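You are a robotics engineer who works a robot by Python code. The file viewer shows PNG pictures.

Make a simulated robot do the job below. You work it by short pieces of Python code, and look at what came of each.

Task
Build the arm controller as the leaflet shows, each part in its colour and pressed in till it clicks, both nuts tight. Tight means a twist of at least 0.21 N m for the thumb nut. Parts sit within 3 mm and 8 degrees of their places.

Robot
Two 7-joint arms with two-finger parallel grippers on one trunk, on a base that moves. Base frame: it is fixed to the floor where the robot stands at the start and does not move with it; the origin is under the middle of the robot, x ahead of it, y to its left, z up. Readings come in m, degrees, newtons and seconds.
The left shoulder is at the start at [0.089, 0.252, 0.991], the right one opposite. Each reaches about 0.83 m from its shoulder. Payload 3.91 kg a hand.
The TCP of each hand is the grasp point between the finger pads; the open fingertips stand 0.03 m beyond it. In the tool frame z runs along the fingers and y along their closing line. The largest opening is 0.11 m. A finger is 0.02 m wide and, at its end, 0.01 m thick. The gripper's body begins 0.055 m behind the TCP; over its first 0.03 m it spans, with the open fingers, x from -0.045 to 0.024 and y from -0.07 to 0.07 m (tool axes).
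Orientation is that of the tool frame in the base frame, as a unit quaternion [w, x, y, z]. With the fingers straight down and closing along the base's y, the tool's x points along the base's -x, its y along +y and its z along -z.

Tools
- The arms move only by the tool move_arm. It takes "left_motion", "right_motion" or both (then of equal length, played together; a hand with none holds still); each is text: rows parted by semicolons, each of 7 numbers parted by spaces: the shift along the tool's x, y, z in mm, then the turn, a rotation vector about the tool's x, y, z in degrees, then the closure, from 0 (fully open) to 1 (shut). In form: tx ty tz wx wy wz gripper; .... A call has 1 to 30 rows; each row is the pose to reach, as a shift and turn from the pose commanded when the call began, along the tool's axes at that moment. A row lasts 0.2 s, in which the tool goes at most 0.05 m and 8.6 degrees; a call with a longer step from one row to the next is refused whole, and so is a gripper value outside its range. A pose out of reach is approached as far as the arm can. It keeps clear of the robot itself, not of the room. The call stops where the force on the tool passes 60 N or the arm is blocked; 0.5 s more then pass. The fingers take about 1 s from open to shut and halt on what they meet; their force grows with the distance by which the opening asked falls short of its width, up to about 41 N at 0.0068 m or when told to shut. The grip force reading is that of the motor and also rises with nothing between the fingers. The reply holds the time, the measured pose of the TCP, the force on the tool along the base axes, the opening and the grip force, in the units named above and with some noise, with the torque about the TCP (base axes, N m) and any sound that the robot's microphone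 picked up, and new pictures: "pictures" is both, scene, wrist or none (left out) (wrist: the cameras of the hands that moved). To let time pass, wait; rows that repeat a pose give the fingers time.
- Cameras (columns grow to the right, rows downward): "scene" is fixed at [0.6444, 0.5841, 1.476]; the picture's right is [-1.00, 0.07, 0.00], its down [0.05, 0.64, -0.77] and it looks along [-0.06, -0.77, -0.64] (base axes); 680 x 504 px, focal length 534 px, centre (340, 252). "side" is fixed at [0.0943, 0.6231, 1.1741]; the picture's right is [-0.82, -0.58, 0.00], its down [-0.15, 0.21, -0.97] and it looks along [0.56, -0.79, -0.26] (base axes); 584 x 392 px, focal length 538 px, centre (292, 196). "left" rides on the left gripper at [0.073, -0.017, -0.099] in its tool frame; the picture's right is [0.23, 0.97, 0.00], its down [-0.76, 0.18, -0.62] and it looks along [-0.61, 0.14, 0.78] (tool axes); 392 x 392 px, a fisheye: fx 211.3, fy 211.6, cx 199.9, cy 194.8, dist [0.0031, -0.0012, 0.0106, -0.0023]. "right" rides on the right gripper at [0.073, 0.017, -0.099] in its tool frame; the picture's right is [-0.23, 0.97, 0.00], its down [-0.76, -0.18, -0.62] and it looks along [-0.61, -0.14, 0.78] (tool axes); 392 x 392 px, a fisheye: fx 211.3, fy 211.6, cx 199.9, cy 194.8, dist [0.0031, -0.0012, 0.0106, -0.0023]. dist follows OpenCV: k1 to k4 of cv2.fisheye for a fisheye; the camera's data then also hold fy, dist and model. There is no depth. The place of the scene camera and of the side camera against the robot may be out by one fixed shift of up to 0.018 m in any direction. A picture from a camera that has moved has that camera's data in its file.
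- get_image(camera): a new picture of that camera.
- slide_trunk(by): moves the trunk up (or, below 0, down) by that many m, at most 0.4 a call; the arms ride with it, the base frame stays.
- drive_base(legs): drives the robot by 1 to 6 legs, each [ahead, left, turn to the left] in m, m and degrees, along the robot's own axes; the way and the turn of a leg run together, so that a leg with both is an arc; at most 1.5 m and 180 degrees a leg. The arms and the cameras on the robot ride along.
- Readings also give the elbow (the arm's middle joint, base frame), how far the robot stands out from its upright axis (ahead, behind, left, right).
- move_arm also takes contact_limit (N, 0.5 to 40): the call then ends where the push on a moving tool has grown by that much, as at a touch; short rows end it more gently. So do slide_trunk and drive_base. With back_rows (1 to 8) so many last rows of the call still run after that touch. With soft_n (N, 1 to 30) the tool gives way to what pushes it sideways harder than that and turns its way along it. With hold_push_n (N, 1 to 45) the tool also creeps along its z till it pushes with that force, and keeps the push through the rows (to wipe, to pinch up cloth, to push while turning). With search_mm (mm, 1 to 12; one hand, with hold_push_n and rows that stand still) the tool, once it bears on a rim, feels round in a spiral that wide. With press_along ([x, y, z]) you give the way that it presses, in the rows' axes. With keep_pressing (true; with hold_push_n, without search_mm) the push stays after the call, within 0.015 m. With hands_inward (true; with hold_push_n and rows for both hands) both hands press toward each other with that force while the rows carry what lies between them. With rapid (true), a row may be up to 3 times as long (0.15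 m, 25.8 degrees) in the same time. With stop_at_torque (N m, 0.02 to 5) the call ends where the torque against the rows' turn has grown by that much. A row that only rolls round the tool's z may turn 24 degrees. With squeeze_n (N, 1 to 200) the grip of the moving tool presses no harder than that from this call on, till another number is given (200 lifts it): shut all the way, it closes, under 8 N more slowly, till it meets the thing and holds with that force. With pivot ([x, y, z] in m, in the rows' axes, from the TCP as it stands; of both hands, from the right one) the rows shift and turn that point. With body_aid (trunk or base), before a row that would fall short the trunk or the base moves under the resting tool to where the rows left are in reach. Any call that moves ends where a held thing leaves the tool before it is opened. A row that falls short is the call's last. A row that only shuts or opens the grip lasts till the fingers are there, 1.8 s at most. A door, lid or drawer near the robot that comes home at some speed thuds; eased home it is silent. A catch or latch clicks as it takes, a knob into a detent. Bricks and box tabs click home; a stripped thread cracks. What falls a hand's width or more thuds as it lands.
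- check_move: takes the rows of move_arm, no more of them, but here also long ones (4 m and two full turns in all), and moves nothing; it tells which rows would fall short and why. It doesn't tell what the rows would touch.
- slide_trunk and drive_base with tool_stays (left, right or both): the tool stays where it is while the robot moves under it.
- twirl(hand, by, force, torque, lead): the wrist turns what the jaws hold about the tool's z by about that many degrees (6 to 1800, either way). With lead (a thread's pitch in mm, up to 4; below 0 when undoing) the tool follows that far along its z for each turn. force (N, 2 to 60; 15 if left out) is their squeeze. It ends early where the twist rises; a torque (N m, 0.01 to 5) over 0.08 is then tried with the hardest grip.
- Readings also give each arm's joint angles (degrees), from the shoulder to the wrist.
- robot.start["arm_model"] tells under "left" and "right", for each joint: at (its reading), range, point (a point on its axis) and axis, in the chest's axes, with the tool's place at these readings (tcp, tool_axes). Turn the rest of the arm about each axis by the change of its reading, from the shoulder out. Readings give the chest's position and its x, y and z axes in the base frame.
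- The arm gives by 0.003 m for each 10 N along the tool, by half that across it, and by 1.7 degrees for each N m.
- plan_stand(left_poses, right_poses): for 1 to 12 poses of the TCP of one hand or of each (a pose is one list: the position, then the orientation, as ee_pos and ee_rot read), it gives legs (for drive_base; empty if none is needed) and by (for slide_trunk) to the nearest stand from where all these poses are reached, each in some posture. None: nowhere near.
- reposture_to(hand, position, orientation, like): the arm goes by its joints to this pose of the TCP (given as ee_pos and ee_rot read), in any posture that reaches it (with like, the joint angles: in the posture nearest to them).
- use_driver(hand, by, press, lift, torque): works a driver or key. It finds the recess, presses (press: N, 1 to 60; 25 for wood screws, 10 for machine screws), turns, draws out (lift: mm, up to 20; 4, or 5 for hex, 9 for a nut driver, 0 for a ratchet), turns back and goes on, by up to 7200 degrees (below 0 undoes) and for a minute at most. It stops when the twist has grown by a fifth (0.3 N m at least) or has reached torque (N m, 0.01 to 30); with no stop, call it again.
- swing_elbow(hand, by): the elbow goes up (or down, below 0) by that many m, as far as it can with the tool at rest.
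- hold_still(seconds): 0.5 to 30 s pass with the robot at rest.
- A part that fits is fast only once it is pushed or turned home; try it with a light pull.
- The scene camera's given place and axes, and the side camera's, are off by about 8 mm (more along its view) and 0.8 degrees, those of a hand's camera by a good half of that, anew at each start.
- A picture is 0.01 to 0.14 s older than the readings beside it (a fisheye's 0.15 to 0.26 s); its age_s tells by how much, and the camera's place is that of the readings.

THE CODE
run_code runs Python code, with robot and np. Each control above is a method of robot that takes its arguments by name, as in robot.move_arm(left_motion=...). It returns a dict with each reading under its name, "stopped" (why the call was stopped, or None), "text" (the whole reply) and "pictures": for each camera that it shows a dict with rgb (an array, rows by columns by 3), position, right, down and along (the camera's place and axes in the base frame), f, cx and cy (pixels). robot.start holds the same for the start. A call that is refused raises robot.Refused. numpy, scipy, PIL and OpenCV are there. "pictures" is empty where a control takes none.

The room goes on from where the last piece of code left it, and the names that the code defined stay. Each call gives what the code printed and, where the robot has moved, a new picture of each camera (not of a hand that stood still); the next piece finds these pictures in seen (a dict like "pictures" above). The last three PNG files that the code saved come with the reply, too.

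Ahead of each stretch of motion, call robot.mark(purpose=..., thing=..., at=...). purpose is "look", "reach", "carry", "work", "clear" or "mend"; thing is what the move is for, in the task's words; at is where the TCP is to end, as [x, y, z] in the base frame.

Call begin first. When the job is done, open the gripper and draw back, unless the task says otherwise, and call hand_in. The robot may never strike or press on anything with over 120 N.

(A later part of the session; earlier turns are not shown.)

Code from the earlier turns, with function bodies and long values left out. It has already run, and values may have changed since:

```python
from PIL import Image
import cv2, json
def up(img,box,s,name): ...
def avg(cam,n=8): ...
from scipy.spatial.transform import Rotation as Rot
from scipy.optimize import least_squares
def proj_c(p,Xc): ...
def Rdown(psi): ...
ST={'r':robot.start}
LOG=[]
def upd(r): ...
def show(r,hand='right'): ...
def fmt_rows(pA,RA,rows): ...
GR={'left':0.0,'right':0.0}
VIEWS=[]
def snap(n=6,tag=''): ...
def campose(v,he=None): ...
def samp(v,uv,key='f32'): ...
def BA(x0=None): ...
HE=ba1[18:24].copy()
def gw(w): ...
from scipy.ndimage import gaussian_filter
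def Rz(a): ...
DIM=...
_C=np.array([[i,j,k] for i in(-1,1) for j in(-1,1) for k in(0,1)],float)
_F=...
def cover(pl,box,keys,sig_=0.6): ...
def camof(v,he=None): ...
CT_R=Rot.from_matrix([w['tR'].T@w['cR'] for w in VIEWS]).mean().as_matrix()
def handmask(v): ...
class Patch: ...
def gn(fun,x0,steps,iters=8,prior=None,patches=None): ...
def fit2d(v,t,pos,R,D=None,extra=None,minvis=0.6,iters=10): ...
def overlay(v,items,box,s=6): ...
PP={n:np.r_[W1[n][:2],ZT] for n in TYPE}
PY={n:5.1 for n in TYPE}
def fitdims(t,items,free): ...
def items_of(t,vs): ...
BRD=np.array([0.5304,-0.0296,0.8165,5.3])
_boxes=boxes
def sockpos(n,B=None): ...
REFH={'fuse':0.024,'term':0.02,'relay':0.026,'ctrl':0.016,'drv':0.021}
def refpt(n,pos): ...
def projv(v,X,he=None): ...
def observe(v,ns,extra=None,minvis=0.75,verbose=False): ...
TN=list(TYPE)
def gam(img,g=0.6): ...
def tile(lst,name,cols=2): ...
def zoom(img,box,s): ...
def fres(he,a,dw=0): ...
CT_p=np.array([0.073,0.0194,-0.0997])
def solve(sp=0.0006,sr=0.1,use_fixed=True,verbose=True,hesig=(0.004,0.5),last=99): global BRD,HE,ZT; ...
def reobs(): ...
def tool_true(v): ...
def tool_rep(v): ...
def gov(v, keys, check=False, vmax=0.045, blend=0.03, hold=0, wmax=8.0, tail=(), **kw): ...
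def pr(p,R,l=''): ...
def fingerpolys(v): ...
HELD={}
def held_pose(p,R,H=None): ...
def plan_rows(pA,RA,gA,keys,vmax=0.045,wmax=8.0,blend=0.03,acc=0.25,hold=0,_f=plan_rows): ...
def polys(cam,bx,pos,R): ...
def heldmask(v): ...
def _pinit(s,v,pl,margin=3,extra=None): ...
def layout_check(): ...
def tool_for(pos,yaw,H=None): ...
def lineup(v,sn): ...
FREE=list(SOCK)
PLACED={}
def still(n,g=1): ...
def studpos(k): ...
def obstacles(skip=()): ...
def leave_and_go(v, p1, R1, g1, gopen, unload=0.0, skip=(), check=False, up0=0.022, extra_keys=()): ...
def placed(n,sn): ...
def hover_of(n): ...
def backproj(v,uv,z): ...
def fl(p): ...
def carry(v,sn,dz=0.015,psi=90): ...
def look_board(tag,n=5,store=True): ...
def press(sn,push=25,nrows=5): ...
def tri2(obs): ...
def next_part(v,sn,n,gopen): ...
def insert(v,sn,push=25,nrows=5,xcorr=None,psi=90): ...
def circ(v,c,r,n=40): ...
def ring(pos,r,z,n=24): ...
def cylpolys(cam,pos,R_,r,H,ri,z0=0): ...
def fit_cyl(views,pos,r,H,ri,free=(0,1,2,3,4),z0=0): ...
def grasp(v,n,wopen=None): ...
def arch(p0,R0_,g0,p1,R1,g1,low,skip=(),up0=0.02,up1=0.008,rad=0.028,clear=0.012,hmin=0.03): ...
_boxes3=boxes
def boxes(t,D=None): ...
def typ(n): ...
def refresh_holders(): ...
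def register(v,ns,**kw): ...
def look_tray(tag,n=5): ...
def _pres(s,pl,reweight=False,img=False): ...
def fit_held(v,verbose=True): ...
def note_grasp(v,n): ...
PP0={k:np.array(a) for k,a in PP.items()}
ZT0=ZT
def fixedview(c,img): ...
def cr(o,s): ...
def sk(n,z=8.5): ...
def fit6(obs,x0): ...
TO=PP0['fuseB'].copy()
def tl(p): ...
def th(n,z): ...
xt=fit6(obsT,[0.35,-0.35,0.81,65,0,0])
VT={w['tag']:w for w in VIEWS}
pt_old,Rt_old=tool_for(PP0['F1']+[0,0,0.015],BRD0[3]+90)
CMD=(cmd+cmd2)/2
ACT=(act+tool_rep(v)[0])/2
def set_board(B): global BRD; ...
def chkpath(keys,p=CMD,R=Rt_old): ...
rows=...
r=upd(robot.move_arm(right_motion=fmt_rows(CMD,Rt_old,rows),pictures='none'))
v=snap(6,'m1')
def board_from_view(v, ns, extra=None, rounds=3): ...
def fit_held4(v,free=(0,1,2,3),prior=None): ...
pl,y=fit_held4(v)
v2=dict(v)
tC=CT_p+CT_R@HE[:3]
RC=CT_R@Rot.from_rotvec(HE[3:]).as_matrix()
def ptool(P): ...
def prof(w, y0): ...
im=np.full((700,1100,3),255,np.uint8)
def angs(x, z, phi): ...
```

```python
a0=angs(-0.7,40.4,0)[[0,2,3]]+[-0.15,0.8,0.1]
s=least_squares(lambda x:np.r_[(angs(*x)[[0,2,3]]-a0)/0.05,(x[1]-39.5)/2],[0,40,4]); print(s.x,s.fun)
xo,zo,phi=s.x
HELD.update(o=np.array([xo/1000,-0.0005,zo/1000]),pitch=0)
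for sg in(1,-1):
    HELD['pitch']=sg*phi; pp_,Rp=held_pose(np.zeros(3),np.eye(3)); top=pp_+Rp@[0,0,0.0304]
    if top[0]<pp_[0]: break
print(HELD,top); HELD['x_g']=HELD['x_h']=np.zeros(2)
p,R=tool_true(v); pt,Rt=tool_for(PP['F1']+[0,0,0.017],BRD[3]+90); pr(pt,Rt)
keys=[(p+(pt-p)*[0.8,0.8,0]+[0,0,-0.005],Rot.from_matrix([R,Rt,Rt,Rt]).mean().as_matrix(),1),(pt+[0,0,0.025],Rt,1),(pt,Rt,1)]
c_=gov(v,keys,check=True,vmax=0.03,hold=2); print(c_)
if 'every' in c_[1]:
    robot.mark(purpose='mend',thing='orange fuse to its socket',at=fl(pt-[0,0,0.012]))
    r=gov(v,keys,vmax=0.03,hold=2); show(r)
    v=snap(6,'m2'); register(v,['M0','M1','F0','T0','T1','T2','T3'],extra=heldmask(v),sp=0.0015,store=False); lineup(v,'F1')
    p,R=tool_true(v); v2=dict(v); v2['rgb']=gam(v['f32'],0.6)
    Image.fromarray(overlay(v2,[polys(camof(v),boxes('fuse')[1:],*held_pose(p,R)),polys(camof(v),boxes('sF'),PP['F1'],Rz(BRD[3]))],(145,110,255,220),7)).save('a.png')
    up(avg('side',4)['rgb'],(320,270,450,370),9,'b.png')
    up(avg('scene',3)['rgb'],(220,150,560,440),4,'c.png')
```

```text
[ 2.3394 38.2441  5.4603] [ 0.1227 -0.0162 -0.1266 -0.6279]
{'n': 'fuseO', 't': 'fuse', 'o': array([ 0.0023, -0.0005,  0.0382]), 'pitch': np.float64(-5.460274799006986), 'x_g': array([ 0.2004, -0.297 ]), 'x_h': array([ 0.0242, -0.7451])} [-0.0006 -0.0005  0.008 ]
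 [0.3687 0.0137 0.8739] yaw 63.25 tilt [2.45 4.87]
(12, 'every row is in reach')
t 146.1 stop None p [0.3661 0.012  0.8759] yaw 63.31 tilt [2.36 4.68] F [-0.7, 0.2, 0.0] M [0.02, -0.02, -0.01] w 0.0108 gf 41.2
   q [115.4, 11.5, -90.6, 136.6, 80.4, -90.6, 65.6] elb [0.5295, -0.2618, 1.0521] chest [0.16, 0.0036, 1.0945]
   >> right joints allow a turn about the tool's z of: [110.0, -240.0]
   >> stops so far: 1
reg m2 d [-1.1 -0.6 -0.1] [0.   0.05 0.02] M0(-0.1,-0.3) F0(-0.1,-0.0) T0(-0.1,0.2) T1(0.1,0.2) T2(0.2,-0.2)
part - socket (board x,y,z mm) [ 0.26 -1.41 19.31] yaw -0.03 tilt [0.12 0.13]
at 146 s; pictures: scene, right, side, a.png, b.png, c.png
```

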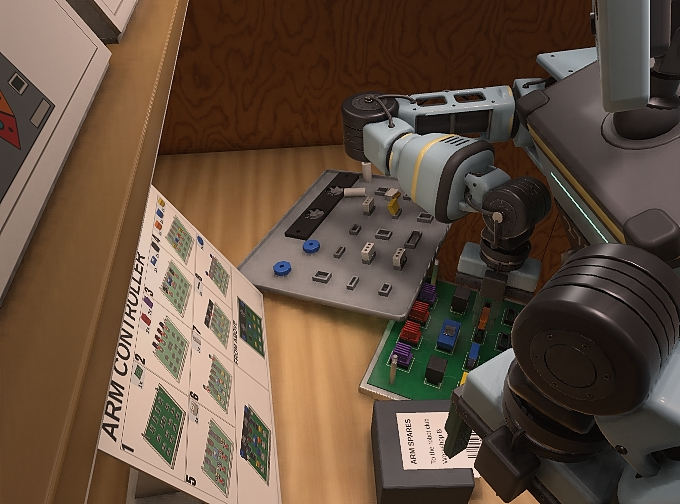

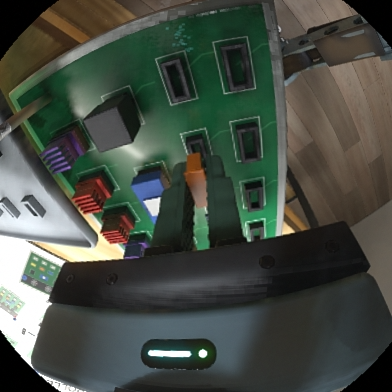

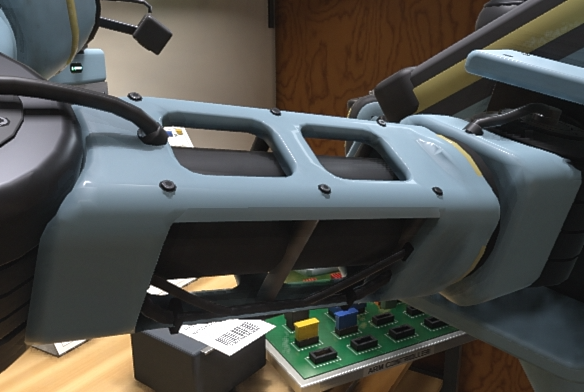

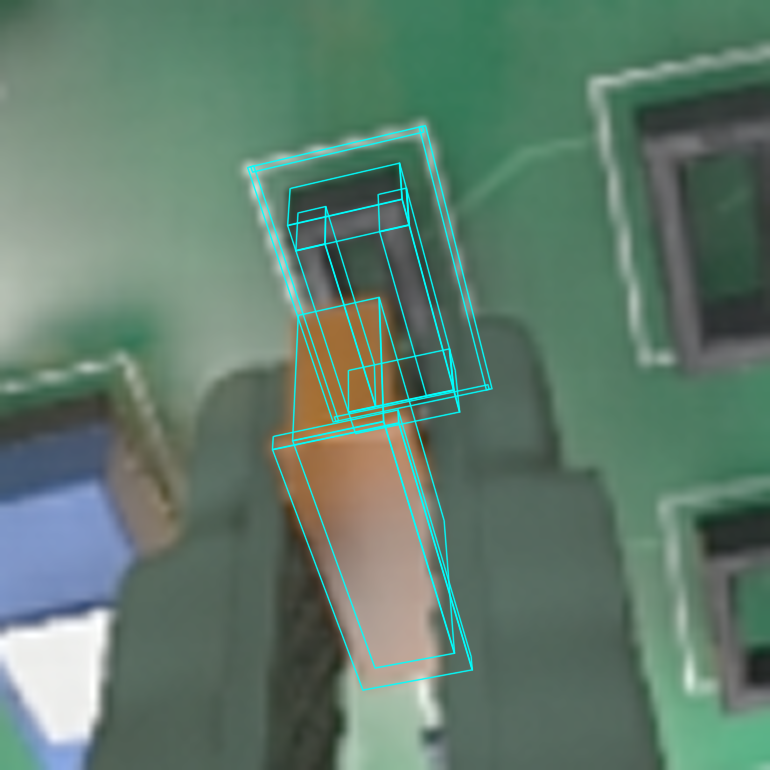

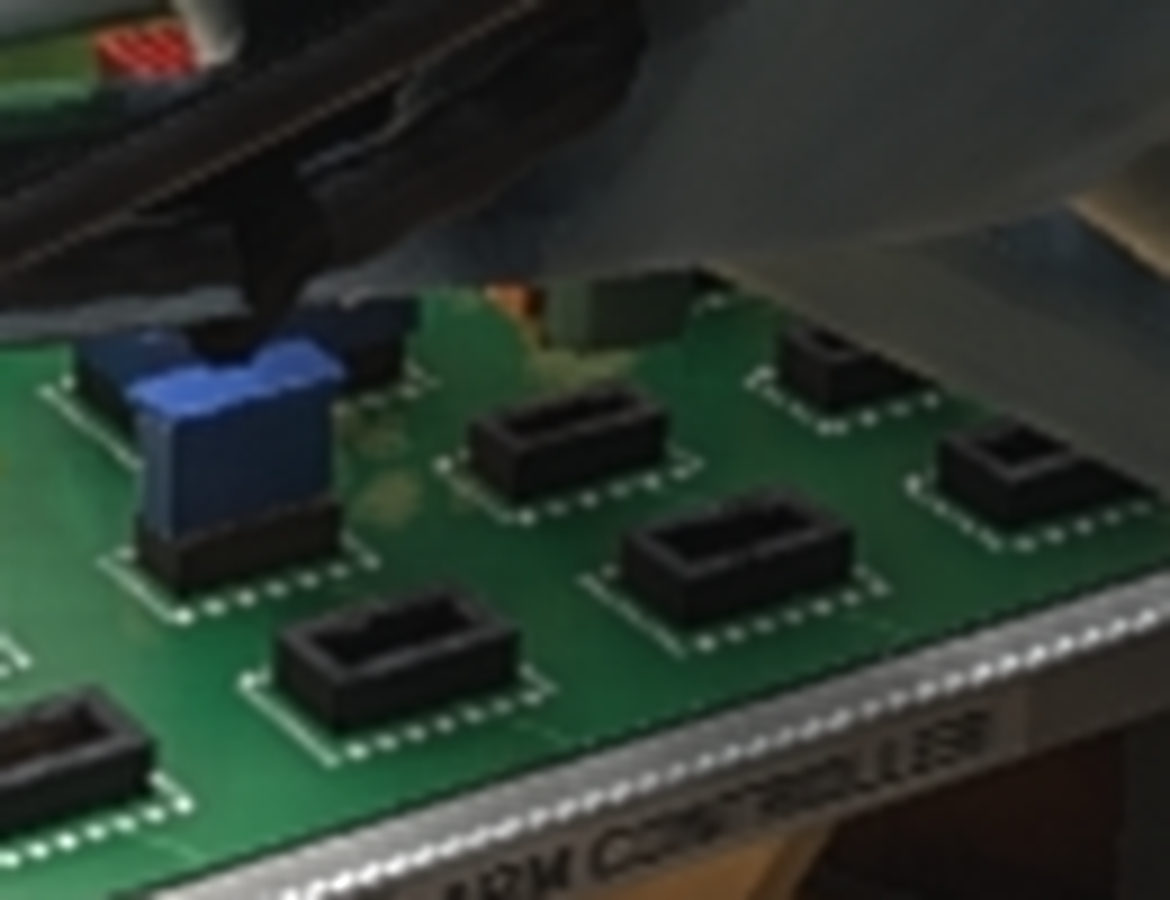

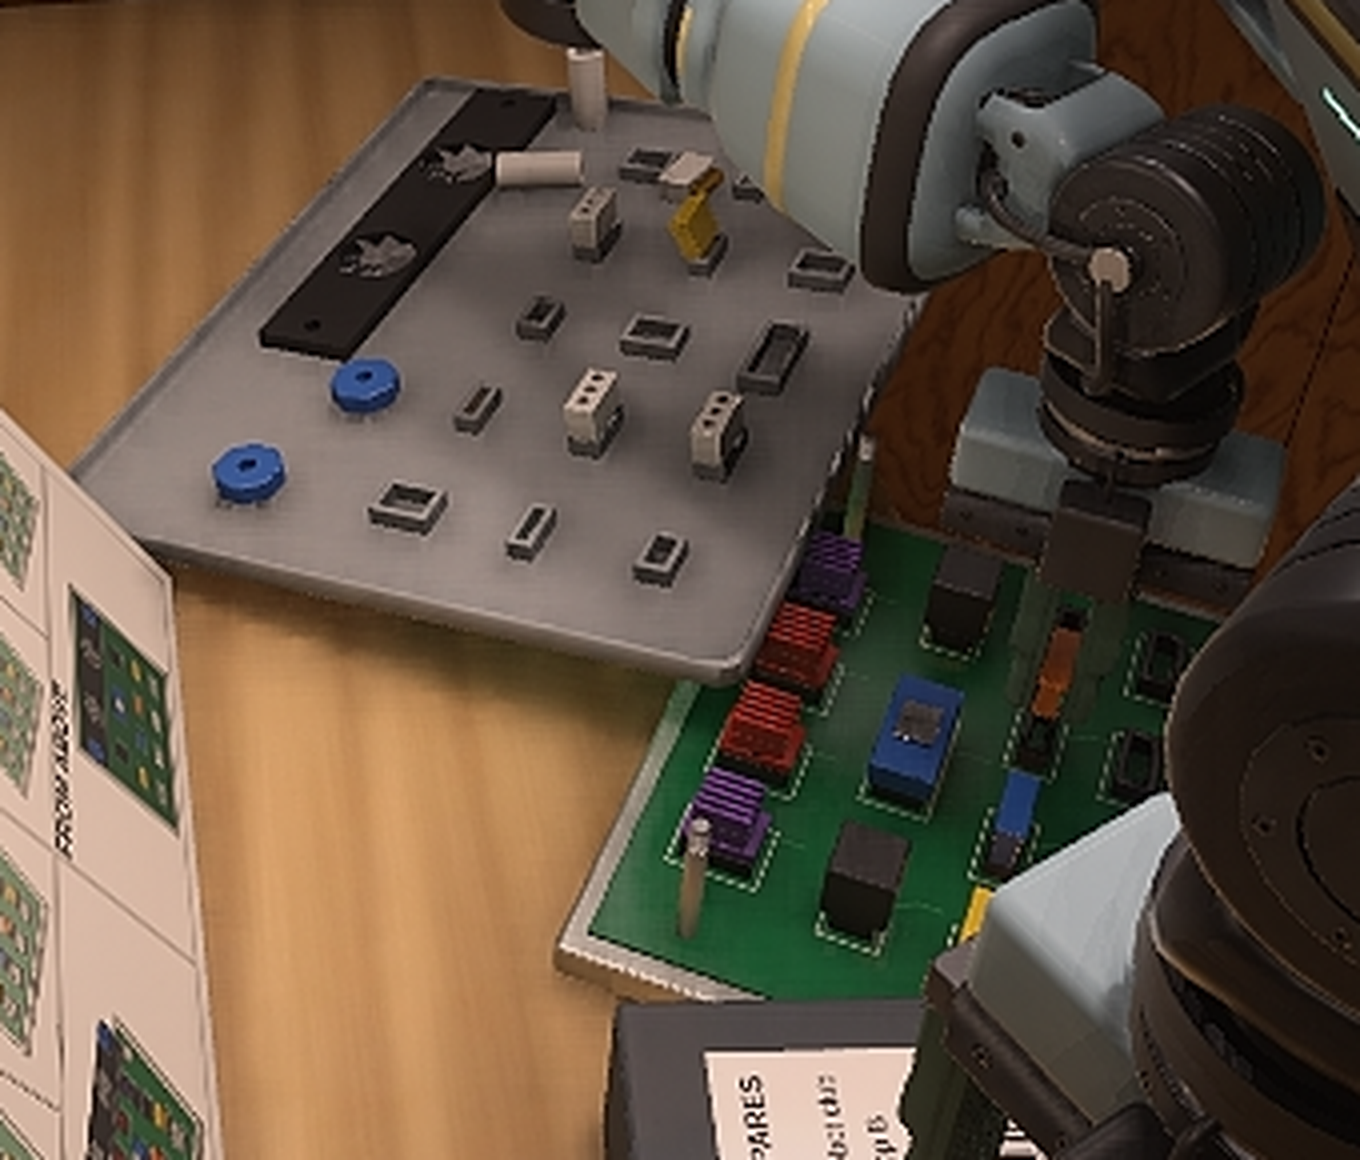

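```python
sd=fixedview('side',avg('side',6)); sc=fixedview('scene',avg('scene',6)); p,R=tool_true(v)
for w,box,nm in((sd,(365,290,410,335),'a.png'),(sc,(462,295,507,350),'b.png')):
    w2=dict(w); w2['rgb']=gam(w['f32'],0.6)
    f=fit2d(w,'sF',PP['F1'],Rz(BRD[3]),minvis=0.3); f2=fit2d(w,'sT',PP['T1'],Rz(BRD[3]),minvis=0.3); print(f,f2)
    sh=f2[0] if w is sd else f[0]
    pls=[polys(camof(w),[(0,0,21,5,0,9.4,0)]+boxes('fuse')[1:],*held_pose(p,R)),polys(camof(w),boxes('sF')[4:],PP['F1'],Rz(BRD[3])),fingerpolys(dict(v,**{})) [:0]]
    tile([zoom(w2['rgb'],box,14),overlay(w2,[[(k,q+sh) for k,q in pl] for pl in pls],box,14)],nm)
```

```text
(array([0.7649, 0.4527]), np.float64(5.516386625200891), np.float64(1.1076049308602982)) (array([0.7788, 0.4872]), np.float64(4.43273235501981), np.float64(1.1026499175569635))
(array([0.5961, 0.6366]), np.float64(8.071921041305737), np.float64(1.1448110472809616)) (array([0.4423, 0.379 ]), np.float64(9.57749645365873), np.float64(1.1120738757295927))
at 146 s; pictures: a.png, b.png
```

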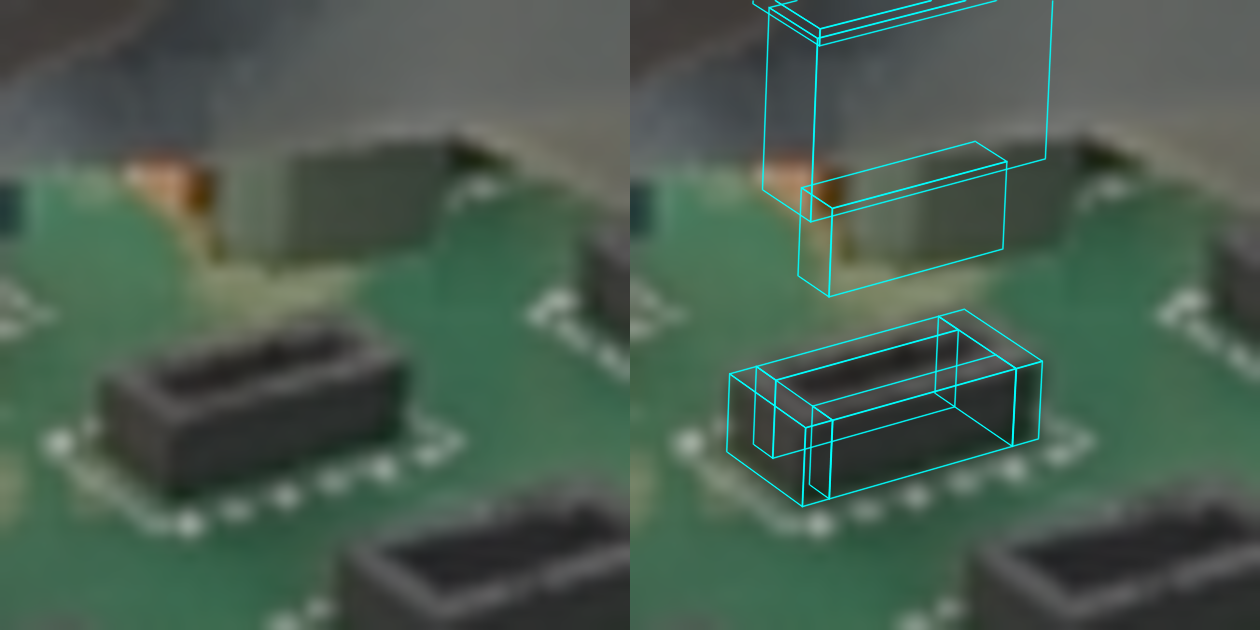

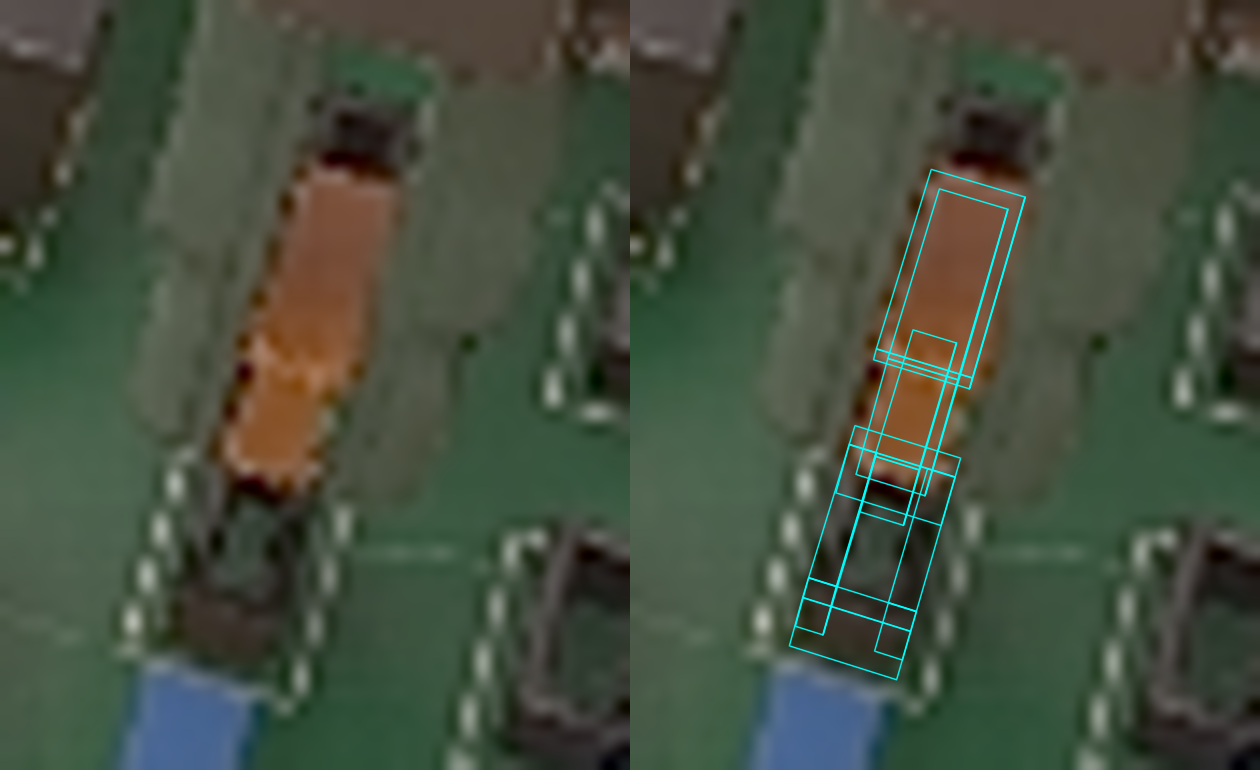

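```python
HELD['o'][2]-=0.0004; HELD['o'][0]+=0.0002
p,R=tool_true(v); pt,Rt=tool_for(PP['F1'],BRD[3]+90); z0=ST['r']['right_ee_pos'][2]
rows=[(pt+[0,0,z],Rt,1) for z in(0.016,0.0125,0.0105,0.008,0.0055,0.003,0.002,0.002,0.002)]
r=upd(robot.move_arm(right_motion=fmt_rows(p,R,rows),contact_limit=8,pictures='none')); show(r)
v=snap(4,'m3'); register(v,['M0','M1','F0','T0','T1','T2','T3'],extra=heldmask(v),sp=0.0015,store=False); lineup(v,'F1')
up(gam(v['f32'],0.6),(160,120,240,215),8,'a.png')
```

```text
t 148.3 stop stopped in row 8 (right hand): the force on the tool changed by as much as was asked; the commanded pose now lies on the row's line, as far along as the tool got p [0.367  0.0141 0.8603] yaw 63.15 tilt [2.48 5.15] F [0.3, -0.5, 3.0] M [-0.02, -0.03, 0.0] w 0.0108 gf 41.4
   q [113.7, 11.6, -92.8, 136.2, 77.0, -89.6, 65.3] elb [0.5296, -0.2623, 1.0416] chest [0.16, 0.0036, 1.0945]
   >> right joints allow a turn about the tool's z of: [110.0, -240.0]
   >> stops so far: 1
   >> stopped in row 8 (right hand): the force on the tool changed by as much as was asked; the commanded pose now lies on the row's line, as far along as the tool got
reg m3 d [ 1.5 -0.6 -0.3] [ 0.01  0.03 -0.12] M0(-0.1,-0.4) F0(-0.1,-0.0) T0(-0.0,0.2) T1(0.0,0.3) T2(0.1,-0.1)
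part - socket (board x,y,z mm) [0.22 1.26 4.08] yaw -0.01 tilt [-0.13 -0.31]
at 148 s; pictures: scene, right, side, a.png
```

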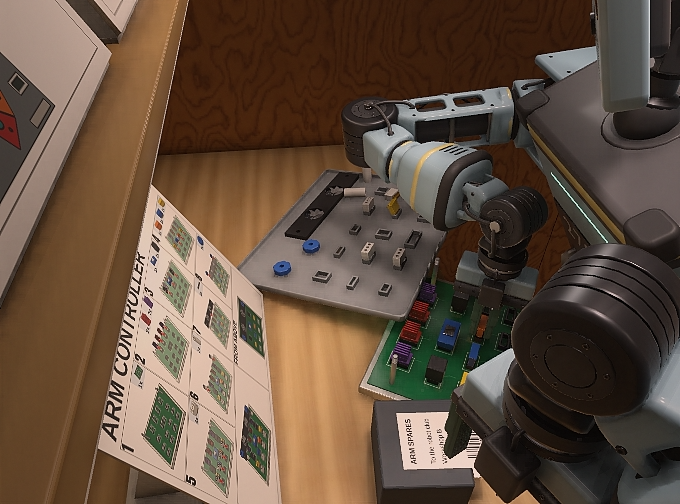

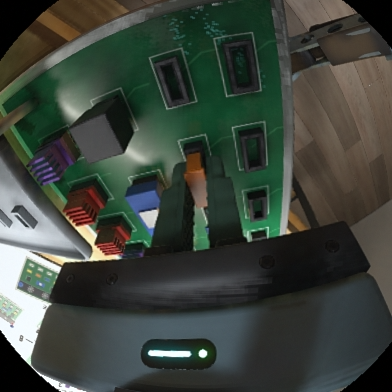

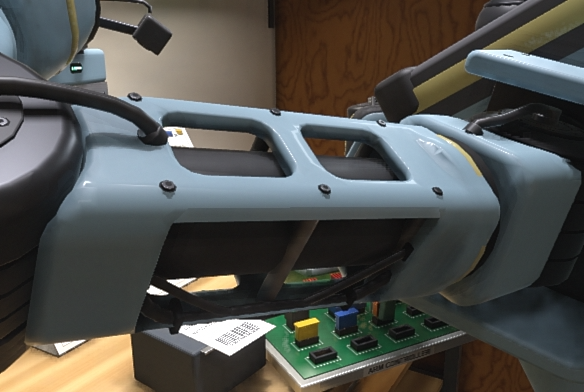

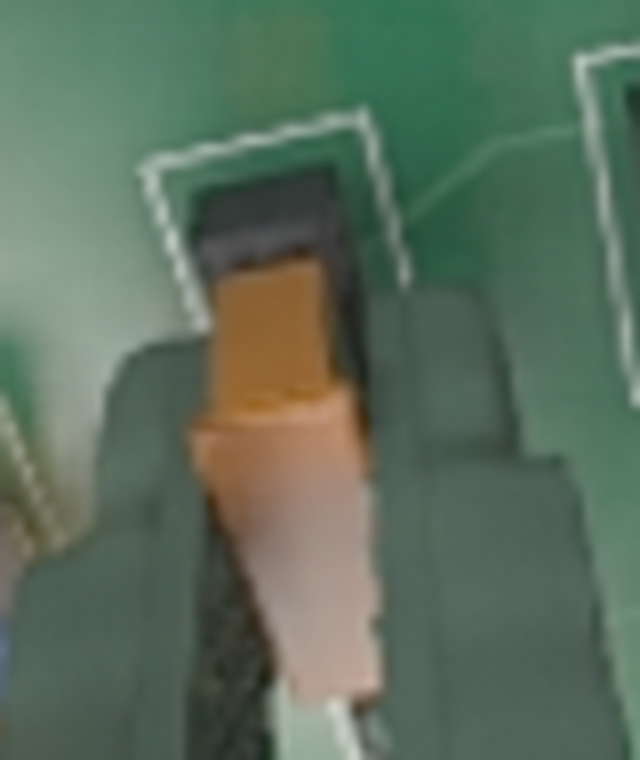

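```python
sd=fixedview('side',avg('side',6)); p,R=tool_true(v); w=sd; box=(365,292,410,337)
w2=dict(w); w2['rgb']=gam(w['f32'],0.6); sh=fit2d(w,'sT',PP['T1'],Rz(BRD[3]),minvis=0.3)[0]; print(sh)
pls=[polys(camof(w),boxes('fuse')[1:],*held_pose(p,R)),polys(camof(w),boxes('sF')[4:],PP['F1'],Rz(BRD[3]))]
tile([zoom(w2['rgb'],box,14),overlay(w2,[[(k,q+sh) for k,q in pl] for pl in pls],box,14)],'a.png')
```

```text
[0.8593 0.6088]
at 148 s; pictures: a.png
```

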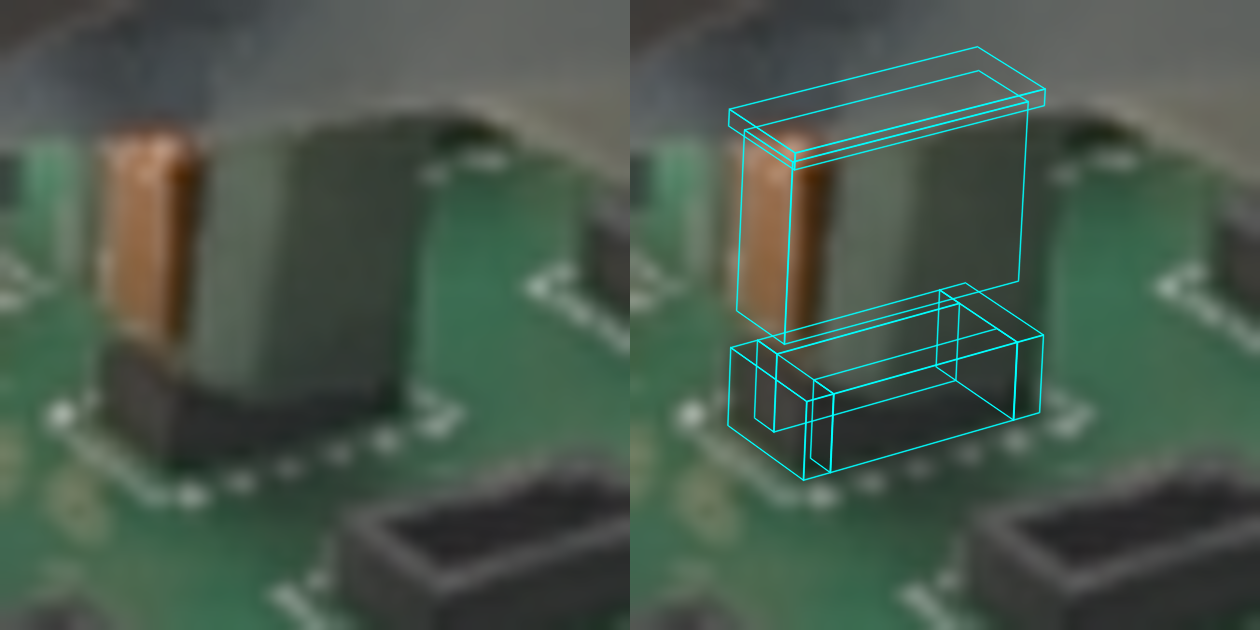

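```python
VT={w['tag']:w for w in VIEWS}
for t in('fuse','term','relay','ctrl','drv'):
    d=DIM[t]; DIM['H_'+t]=dict(ox=d['px'],oy=d['py'],w=2.8,h=9.0)
def boxes(t,D=None):
    if t.startswith('H_'):
        d=D or DIM[t]; w=d['w']; return [x[:6]+(10,) for x in _boxes('sock',dict(ix=d['ox']-2*w,iy=d['oy']-2*w,w=w,h=d['h']))]+[(0,0,d['ox']-2*w,d['oy']-2*w,-0.02,0,11)]
    return _boxes3(t,D)
def polys(cam,bx,pos,R):
    intr,t,Rc=cam; tl=R.T@(t-pos)*1000; out=[]; tops=[]
    order=sorted(bx,key=lambda b:(b[4],-np.hypot(b[0]-tl[0],b[1]-tl[1])))
    for b in order:
        L=np.c_[b[0]+_C[:,0]*b[2]/2,b[1]+_C[:,1]*b[3]/2,b[4]+_C[:,2]*(b[5]-b[4])]
        uv=proj_c(intr,((L/1000)@R.T+pos-t)@Rc)
        for k,(idx,n) in _F.items():
            if np.dot(tl-L[idx[0]],n)>0:
                key=(b[6],k)
                if b[6]==11 and k!='+z': continue
                if b[6]==10:
                    if k=='+z': tops.append((key,uv[idx])); continue
                    key=(10,k,bool(np.dot(n[:2],b[:2])>0))
                out.append((key,uv[idx]))
    return out+tops
for n in TN: PP['H_'+n]=PP0[n].copy(); PY['H_'+n]=5.15
fitdims('H_drv',[(VT[k],h) for k,h in [('pre_ctrl','H_red1'),('g_ctrl','H_red1'),('pre_fuseY2','H_red2'),('g_fuseY2','H_red2'),('g_rel1','H_red2'),('pre_rel2','H_pur1'),('g_rel2','H_pur1'),('g_fuseB','H_pur2'),('pre_pur2','H_red1')]],['ox','oy','w','h'])
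fitdims('H_relay',[(VT[k],h) for k,h in [('pre_fuseY2','H_rel1'),('g_fuseY2','H_rel1'),('pre_fuseO','H_rel1'),('pre_fuseO','H_rel2'),('g_fuseO','H_rel2'),('g_fuseO','H_rel1')]],['ox','oy','w','h'])
fitdims('H_fuse',[(VT[k],h) for k,h in [('pre_fuseO','H_fuseY2'),('g_fuseO','H_fuseY2')]],['ox','oy','w','h'])
fitdims('H_ctrl',[(VT[k],h) for k,h in [('pre_fuseO','H_ctrl'),('g_fuseO','H_ctrl'),('pre_rel2','H_ctrl'),('g_rel2','H_ctrl')]],['ox','oy','w','h'])
w=VT['g_fuseO']; register(w,['term1','term3','H_fuseY2','H_rel1','H_rel2','H_ctrl','H_pur1','H_red2'],extra=w['extra'],sp=0.0015,store=False); print('fingertip over floor',(tool_true(w)[0][2]-0.03-ZT0)*1000)
Image.fromarray(overlay(w,[polys(camof(w),boxes(typ(n)),PP[n],Rz(5.15)) for n in['H_fuseY2','H_rel1','H_rel2','H_ctrl','H_pur1','H_red2']],(130,20,380,250),5)).save('a.png')
```

```text
H_drv {'ox': 21.5, 'oy': 27.7, 'w': 2.9, 'h': 9.0} [6.5 6.9 6.  4.5 3.4 6.7 7.4 4.6 6.4]
H_relay {'ox': 23.4, 'oy': 15.7, 'w': 2.9, 'h': 9.2} [6.8 6.8 6.1 6.9 6.7 6.7]
H_fuse {'ox': 28.3, 'oy': 12.2, 'w': 3.3, 'h': 8.8} [6.2 6. ]
H_ctrl {'ox': 47.5, 'oy': 19.9, 'w': 3.1, 'h': 9.9} [7.  7.4 6.4 6.7]
reg g_fuseO d [ 1.3 -1.4  0. ] [ 0.    0.13 -0.26] term1(-0.2,0.0) term3(-0.3,0.3) H_fuseY2(-0.3,-0.1) H_rel1(0.2,-0.1) H_rel2(-0.0,-0.2) H_ctrl(0.1,-0.2) H_pur1(0.4,0.2)
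fingertip over floor 10.433085718814517
at 148 s; pictures: a.png
```

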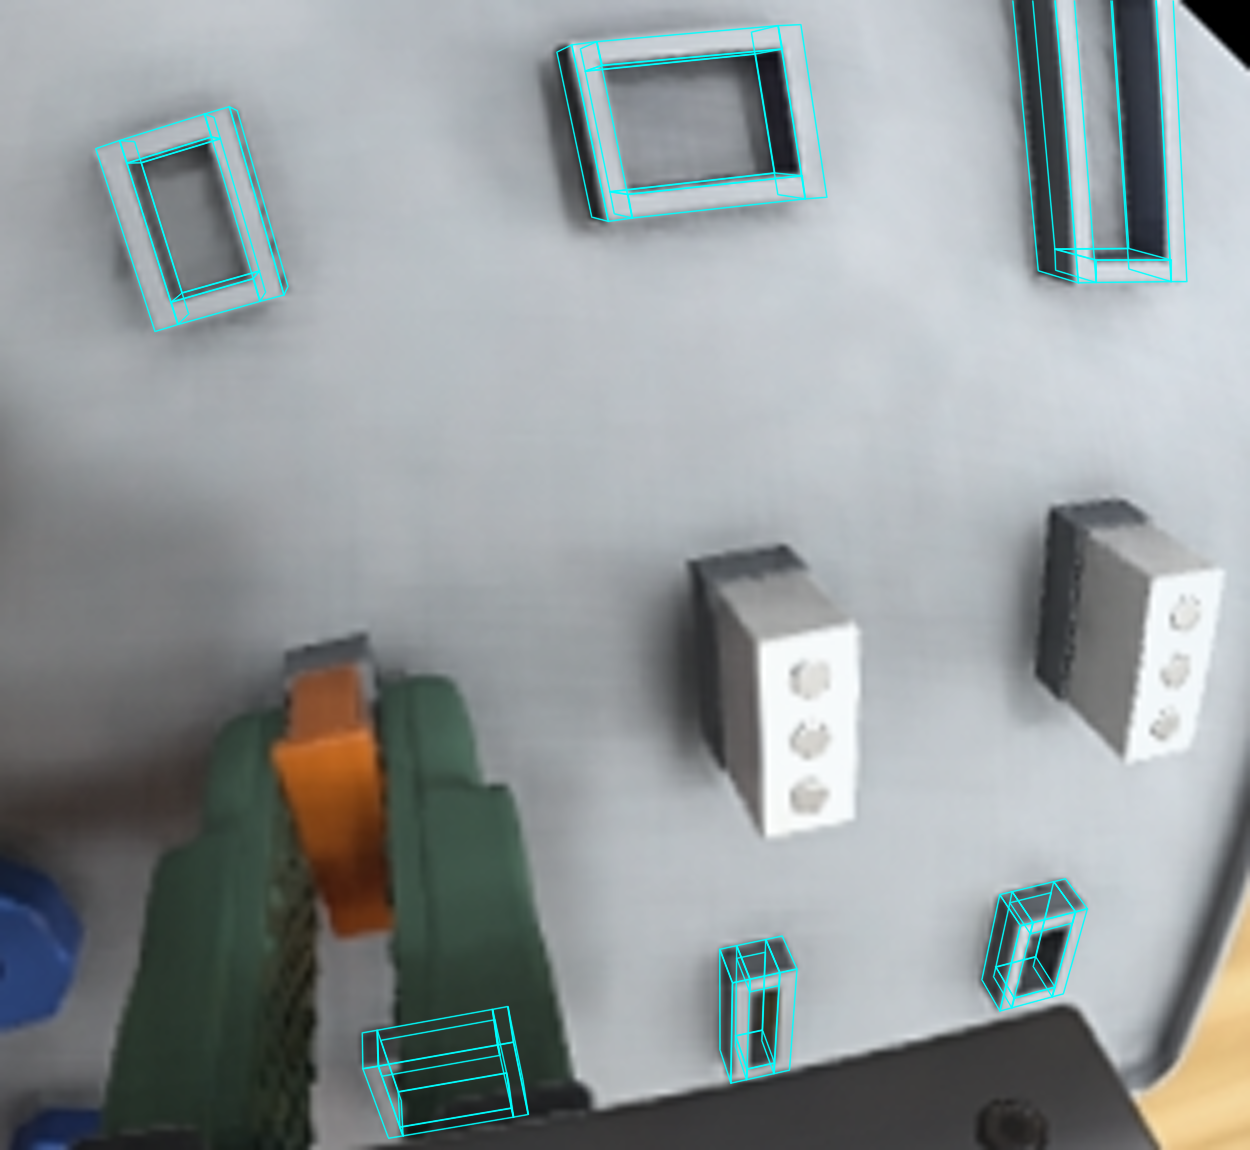

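```python
for t in('H_drv','H_relay','H_fuse','H_ctrl'): DIM[t]['h']=9.1
DIM['H_term'].update(ox=29.6,oy=14.4,w=3,h=9.1)
GRID={'fuseB':(0,0),'red1':(75,0),'ctrl':(150,0),'term1':(225,0),'rel1':(300,0),'term2':(0,-60),'fuseY1':(75,-60),'pur1':(150,-60),'term3':(225,-60),'fuseY2':(300,-60),'pur2':(0,-120),'term4':(75,-120),'rel2':(150,-120),'fuseO':(225,-120),'red2':(300,-120)}
TRAY0=np.r_[TO+Rz(5.15)@[0.0003,0,0],5.15,0,0]
TRAY=xt.copy()
def trayR(x=None): return Rot.from_euler('ZYX',(TRAY if x is None else x)[3:],degrees=True).as_matrix()
def traypt(P,x=None): return trayR(x)@(np.array(P,float)/1000)+(TRAY if x is None else x)[:3]
TITEMS=['H_fuseB','H_red1','H_ctrl','term1','H_rel1','H_pur1','term3','H_fuseY2','term4','H_rel2','H_fuseO','H_red2']
def fit_tray(views,items=None,flat=False,rounds=3,verbose=True,minvis=0.8):
    global TRAY
    items=items or TITEMS
    for rd in range(rounds):
        ob=[]
        for w in views:
            for n in items:
                g=GRID[n.replace('H_','')]; P=(g[0],g[1],REFH.get(typ(n),0.006)*1000)
                f=fit2d(w,typ(n),traypt((g[0],g[1],0)),trayR(),minvis=minvis)
                if f and np.abs(f[0]).max()<6: ob.append((w,projv(w,traypt(P))[0]+f[0],P,n))
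        def full(y): return np.r_[y[:2],ZT0,y[2],0,0] if flat else y
        ef=lambda y:np.concatenate([projv(w,traypt(P,full(y)))[0]-uv for w,uv,P,n in ob])
        s=least_squares(lambda y:ef(y)/0.3,TRAY[[0,1,3]] if flat else TRAY,x_scale=[.001,.001,1] if flat else [.001]*3+[1]*3,loss='soft_l1'); TRAY=full(s.x)
    if verbose: print('tray',TRAY.round(4),' '.join('%s/%s(%.1f,%.1f)'%(o[0]['tag'],o[3],*e) for o,e in zip(ob,ef(s.x).reshape(-1,2))))
VT={w['tag']:w for w in VIEWS}; sc=fixedview('scene',avg('scene',4))
fit_tray([VT['m1']]); fit_tray([VT['m1'],sc],[n for n in TITEMS if n not in('H_fuseB',)])
print([traypt(P).round(4) for P in[(-60,-288,-2),(361,-288,-2)]])
Rg=trayR()@np.diag([-1.,1,-1]); ph=traypt((150,-120,30+30)); pr(ph,Rg)
p,R=tool_true(v); g0=gw(0.022); g1=gw(0.032)
keys=[(p+[0,0,0.05],R,g0),([0.40,-0.03,0.945],Rdown(63),g0),(traypt((150,-100,95)),Rg,g1),(ph,Rg,g1)]
rows=[(p,R,g0)]*2+plan_rows(p,R,g0,keys,vmax=0.04,blend=0.03,hold=2); txt=fmt_rows(p-[0,0,0.001],R,rows); c_=robot.check_move(right_motion=txt)['text']; print(len(rows),c_)
for q in rows: print(q[0].round(3),end=' ')
if 'every' in c_:
    robot.mark(purpose='mend',thing='the tray, by its middle holder',at=fl(traypt((150,-120,33))))
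    r=upd(robot.move_arm(right_motion=txt,pictures='none')); GR['right']=g1; LOG.append(r); show(r)
    PLACED['F1']='fuse'; FREE.remove('F1'); HELD.clear()
    v=snap(6,'m4'); v['dpose']=np.array([0.0008,-0.0005,0,0,0,0]); fit_tray([v])
    up(gam(v['f32'],0.7),(0,0,392,270),3.6,'c.png')
```

```text
tray [ 0.3751 -0.3334  0.866  62.7024  4.3944 10.5344] m1/term1(-0.1,0.2) m1/H_rel1(1.6,-1.4) m1/term3(-0.2,-0.0) m1/H_fuseY2(-0.9,0.3) m1/H_fuseO(0.5,-1.0) m1/H_red2(0.0,0.3)
tray [ 0.3752 -0.3334  0.8652 62.7514  4.3101 10.7705] m1/term1(-0.1,0.2) m1/H_rel1(1.7,-1.5) m1/term3(0.1,0.1) m1/H_fuseY2(-0.6,0.2) m1/H_fuseO(1.1,-0.7) m1/H_red2(0.0,0.2) scene_now/H_red1(-1.8,3.5) scene_now/H_ctrl(0.8,-0.9) scene_now/term1(-0.0,-1.5) scene_now/H_rel1(0.2,0.8) scene_now/H_pur1(0.0,-0.0) scene_now/term3(-0.2,-0.3) scene_now/H_fuseY2(-0.8,-0.6) scene_now/term4(1.5,0.0) scene_now/H_rel2(-0.5,-1.8) scene_now/H_fuseO(-0.2,0.8) scene_now/H_red2(-0.1,0.1)
[array([ 0.5971, -0.5197,  0.8141]), array([ 0.7893, -0.1465,  0.7824])]
 [ 0.5597 -0.2571  0.8903] yaw 61.93 tilt [-11.46   1.14]
18 every row is in reach
[0.369 0.015 0.861] [0.369 0.015 0.861] [0.369 0.015 0.87 ] [0.37  0.015 0.888] [0.375 0.006 0.914] [ 0.392 -0.019  0.935] [ 0.412 -0.048  0.943] [ 0.433 -0.079  0.941] [ 0.454 -0.109  0.939] [ 0.475 -0.14   0.937] [ 0.496 -0.17   0.934] [ 0.517 -0.201  0.932] [ 0.538 -0.231  0.929] [ 0.552 -0.25   0.916] [ 0.557 -0.255  0.899] [ 0.56  -0.257  0.89 ] [ 0.56  -0.257  0.89 ] [ 0.56  -0.257  0.89 ] t 151.9 stop None p [ 0.5572 -0.2588  0.8895] yaw 62.09 tilt [-11.76   1.13] F [-0.5, -0.5, -0.7] M [0.0, 0.03, 0.02] w 0.0318 gf 0.1
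   q [111.4, 59.7, -79.2, 113.8, 97.2, -99.6, -3.7] elb [0.4091, -0.5049, 1.0542] chest [0.1622, 0.0041, 1.0926]
   >> right joints allow a turn about the tool's z of: [170.0, -160.0]
   >> stops so far: 1
tray [ 0.3749 -0.3312  0.8634 62.2762  4.9793 10.8478] m4/H_red1(-0.0,0.1) m4/H_ctrl(-1.1,-0.2) m4/term1(0.1,0.2) m4/H_pur1(0.0,2.3) m4/term4(-0.3,-0.8) m4/H_rel2(1.0,0.3) m4/H_fuseO(0.1,-3.2)
at 152 s; pictures: scene, right, side, c.png
```

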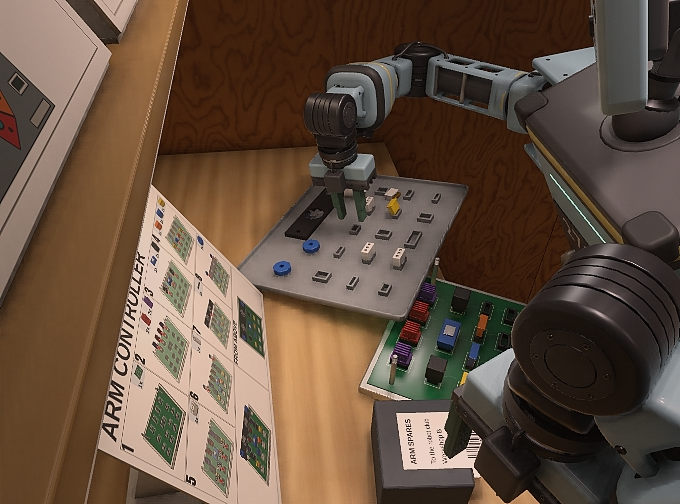

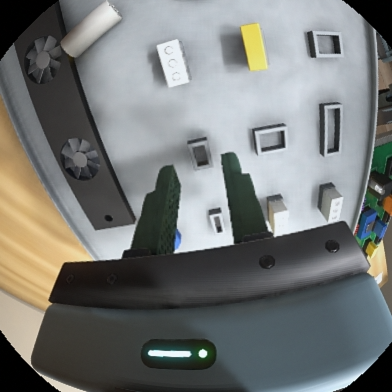

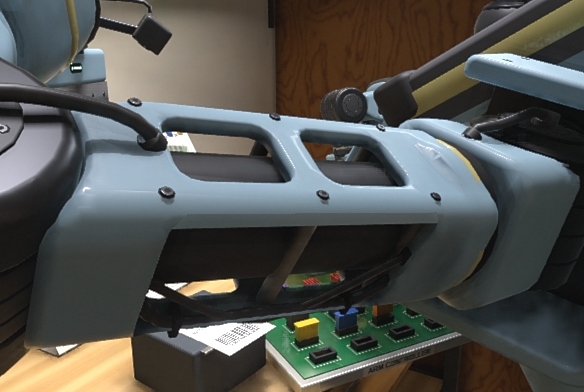

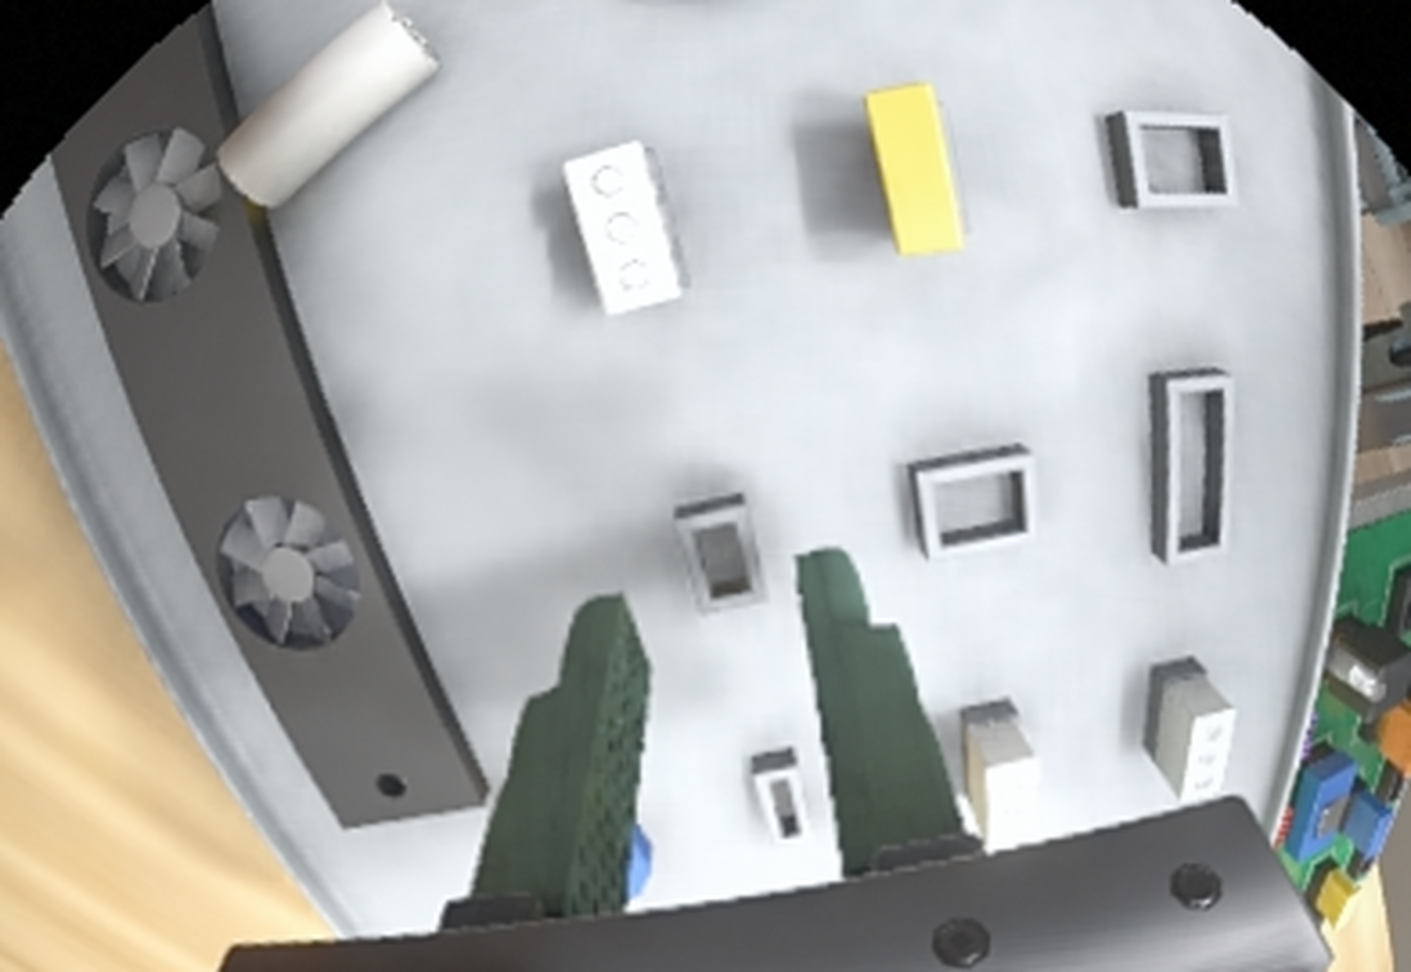

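```python
c=cr((0,0),3.6); m1=VT['m1']; m4=v
def tg(n,z): return GRID[n]+(z,)
obsT=[(m4,c(722,561),tg('rel2',9.1)),(m4,c(977,506),tg('pur1',9.1)),(m4,c(1197,465),tg('ctrl',9.1)),(m4,c(1180,159),tg('red1',9.1)),(m4,c(782,802),tg('fuseO',9.1)),(m4,c(621,228),tg('term4',26.2)),(m4,c(1208,758),tg('term1',26.2)),
(m1,c(748,195),tg('term1',26.2)),(m1,c(476,120),tg('term3',26.2)),(m1,c(655,487),tg('rel1',9.1)),(m1,c(444,415),tg('fuseY2',9.1)),(m1,c(269,362),tg('red2',9.1)),(m1,c(311,96),tg('fuseO',9.1))]
TRAY=fit6(obsT,xt); TRAY=fit6(obsT[:7],TRAY)
fit_tray([m4],['H_red1','H_ctrl','H_pur1','H_rel2','H_fuseO','term4','term1'])
print([traypt(P).round(4) for P in[(-60,-288,-2),(361,-288,-2)]])
Image.fromarray(overlay(v,[polys(camof(v),boxes(typ(n)),traypt(GRID[n.replace('H_','')]+(0,)),trayR()) for n in TITEMS+['fuseY1']],(130,0,380,250),5)).save('a.png')
pr(*tool_true(v)); print('tool in tray frame',trayR().T@(tool_true(v)[0]-TRAY[:3])*1000)
```

```text
pose [ 0.3744 -0.332   0.8425 62.1757 -0.2717  9.612 ] res [-0.1 -0.5  0.2  0.2  0.6  1.6 -0.2 -0.4  1.   0.5 -0.1  0.  -0.  -1.7 -0.3 -0.7  0.7  0.7 -0.5 -0.2 -0.5 -0.5  0.  -0.2 -0.   0.9]
pose [ 0.3742 -0.3315  0.8421 61.9668 -0.5358 10.0541] res [-0.3 -0.8 -0.1  0.3  0.6  2.  -0.2 -0.1  0.6  0.4 -0.1 -0.1 -0.2 -1. ]
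tray [ 0.3741 -0.3314  0.844  61.9706 -0.152   9.3719] m4/H_red1(-0.1,-0.2) m4/H_ctrl(-0.3,0.3) m4/H_pur1(-0.1,0.4) m4/H_rel2(0.0,0.3) m4/H_fuseO(0.1,-0.6) m4/term4(0.0,-0.4) m4/term1(0.2,-0.0)
[array([ 0.5965, -0.5176,  0.795 ]), array([ 0.7943, -0.146 ,  0.7961])]
 [ 0.561  -0.2585  0.8895] yaw 62.16 tilt [-11.54   1.15]
tool in tray frame [ 152.3345 -121.6538   65.7828]
at 152 s; pictures: a.png
```

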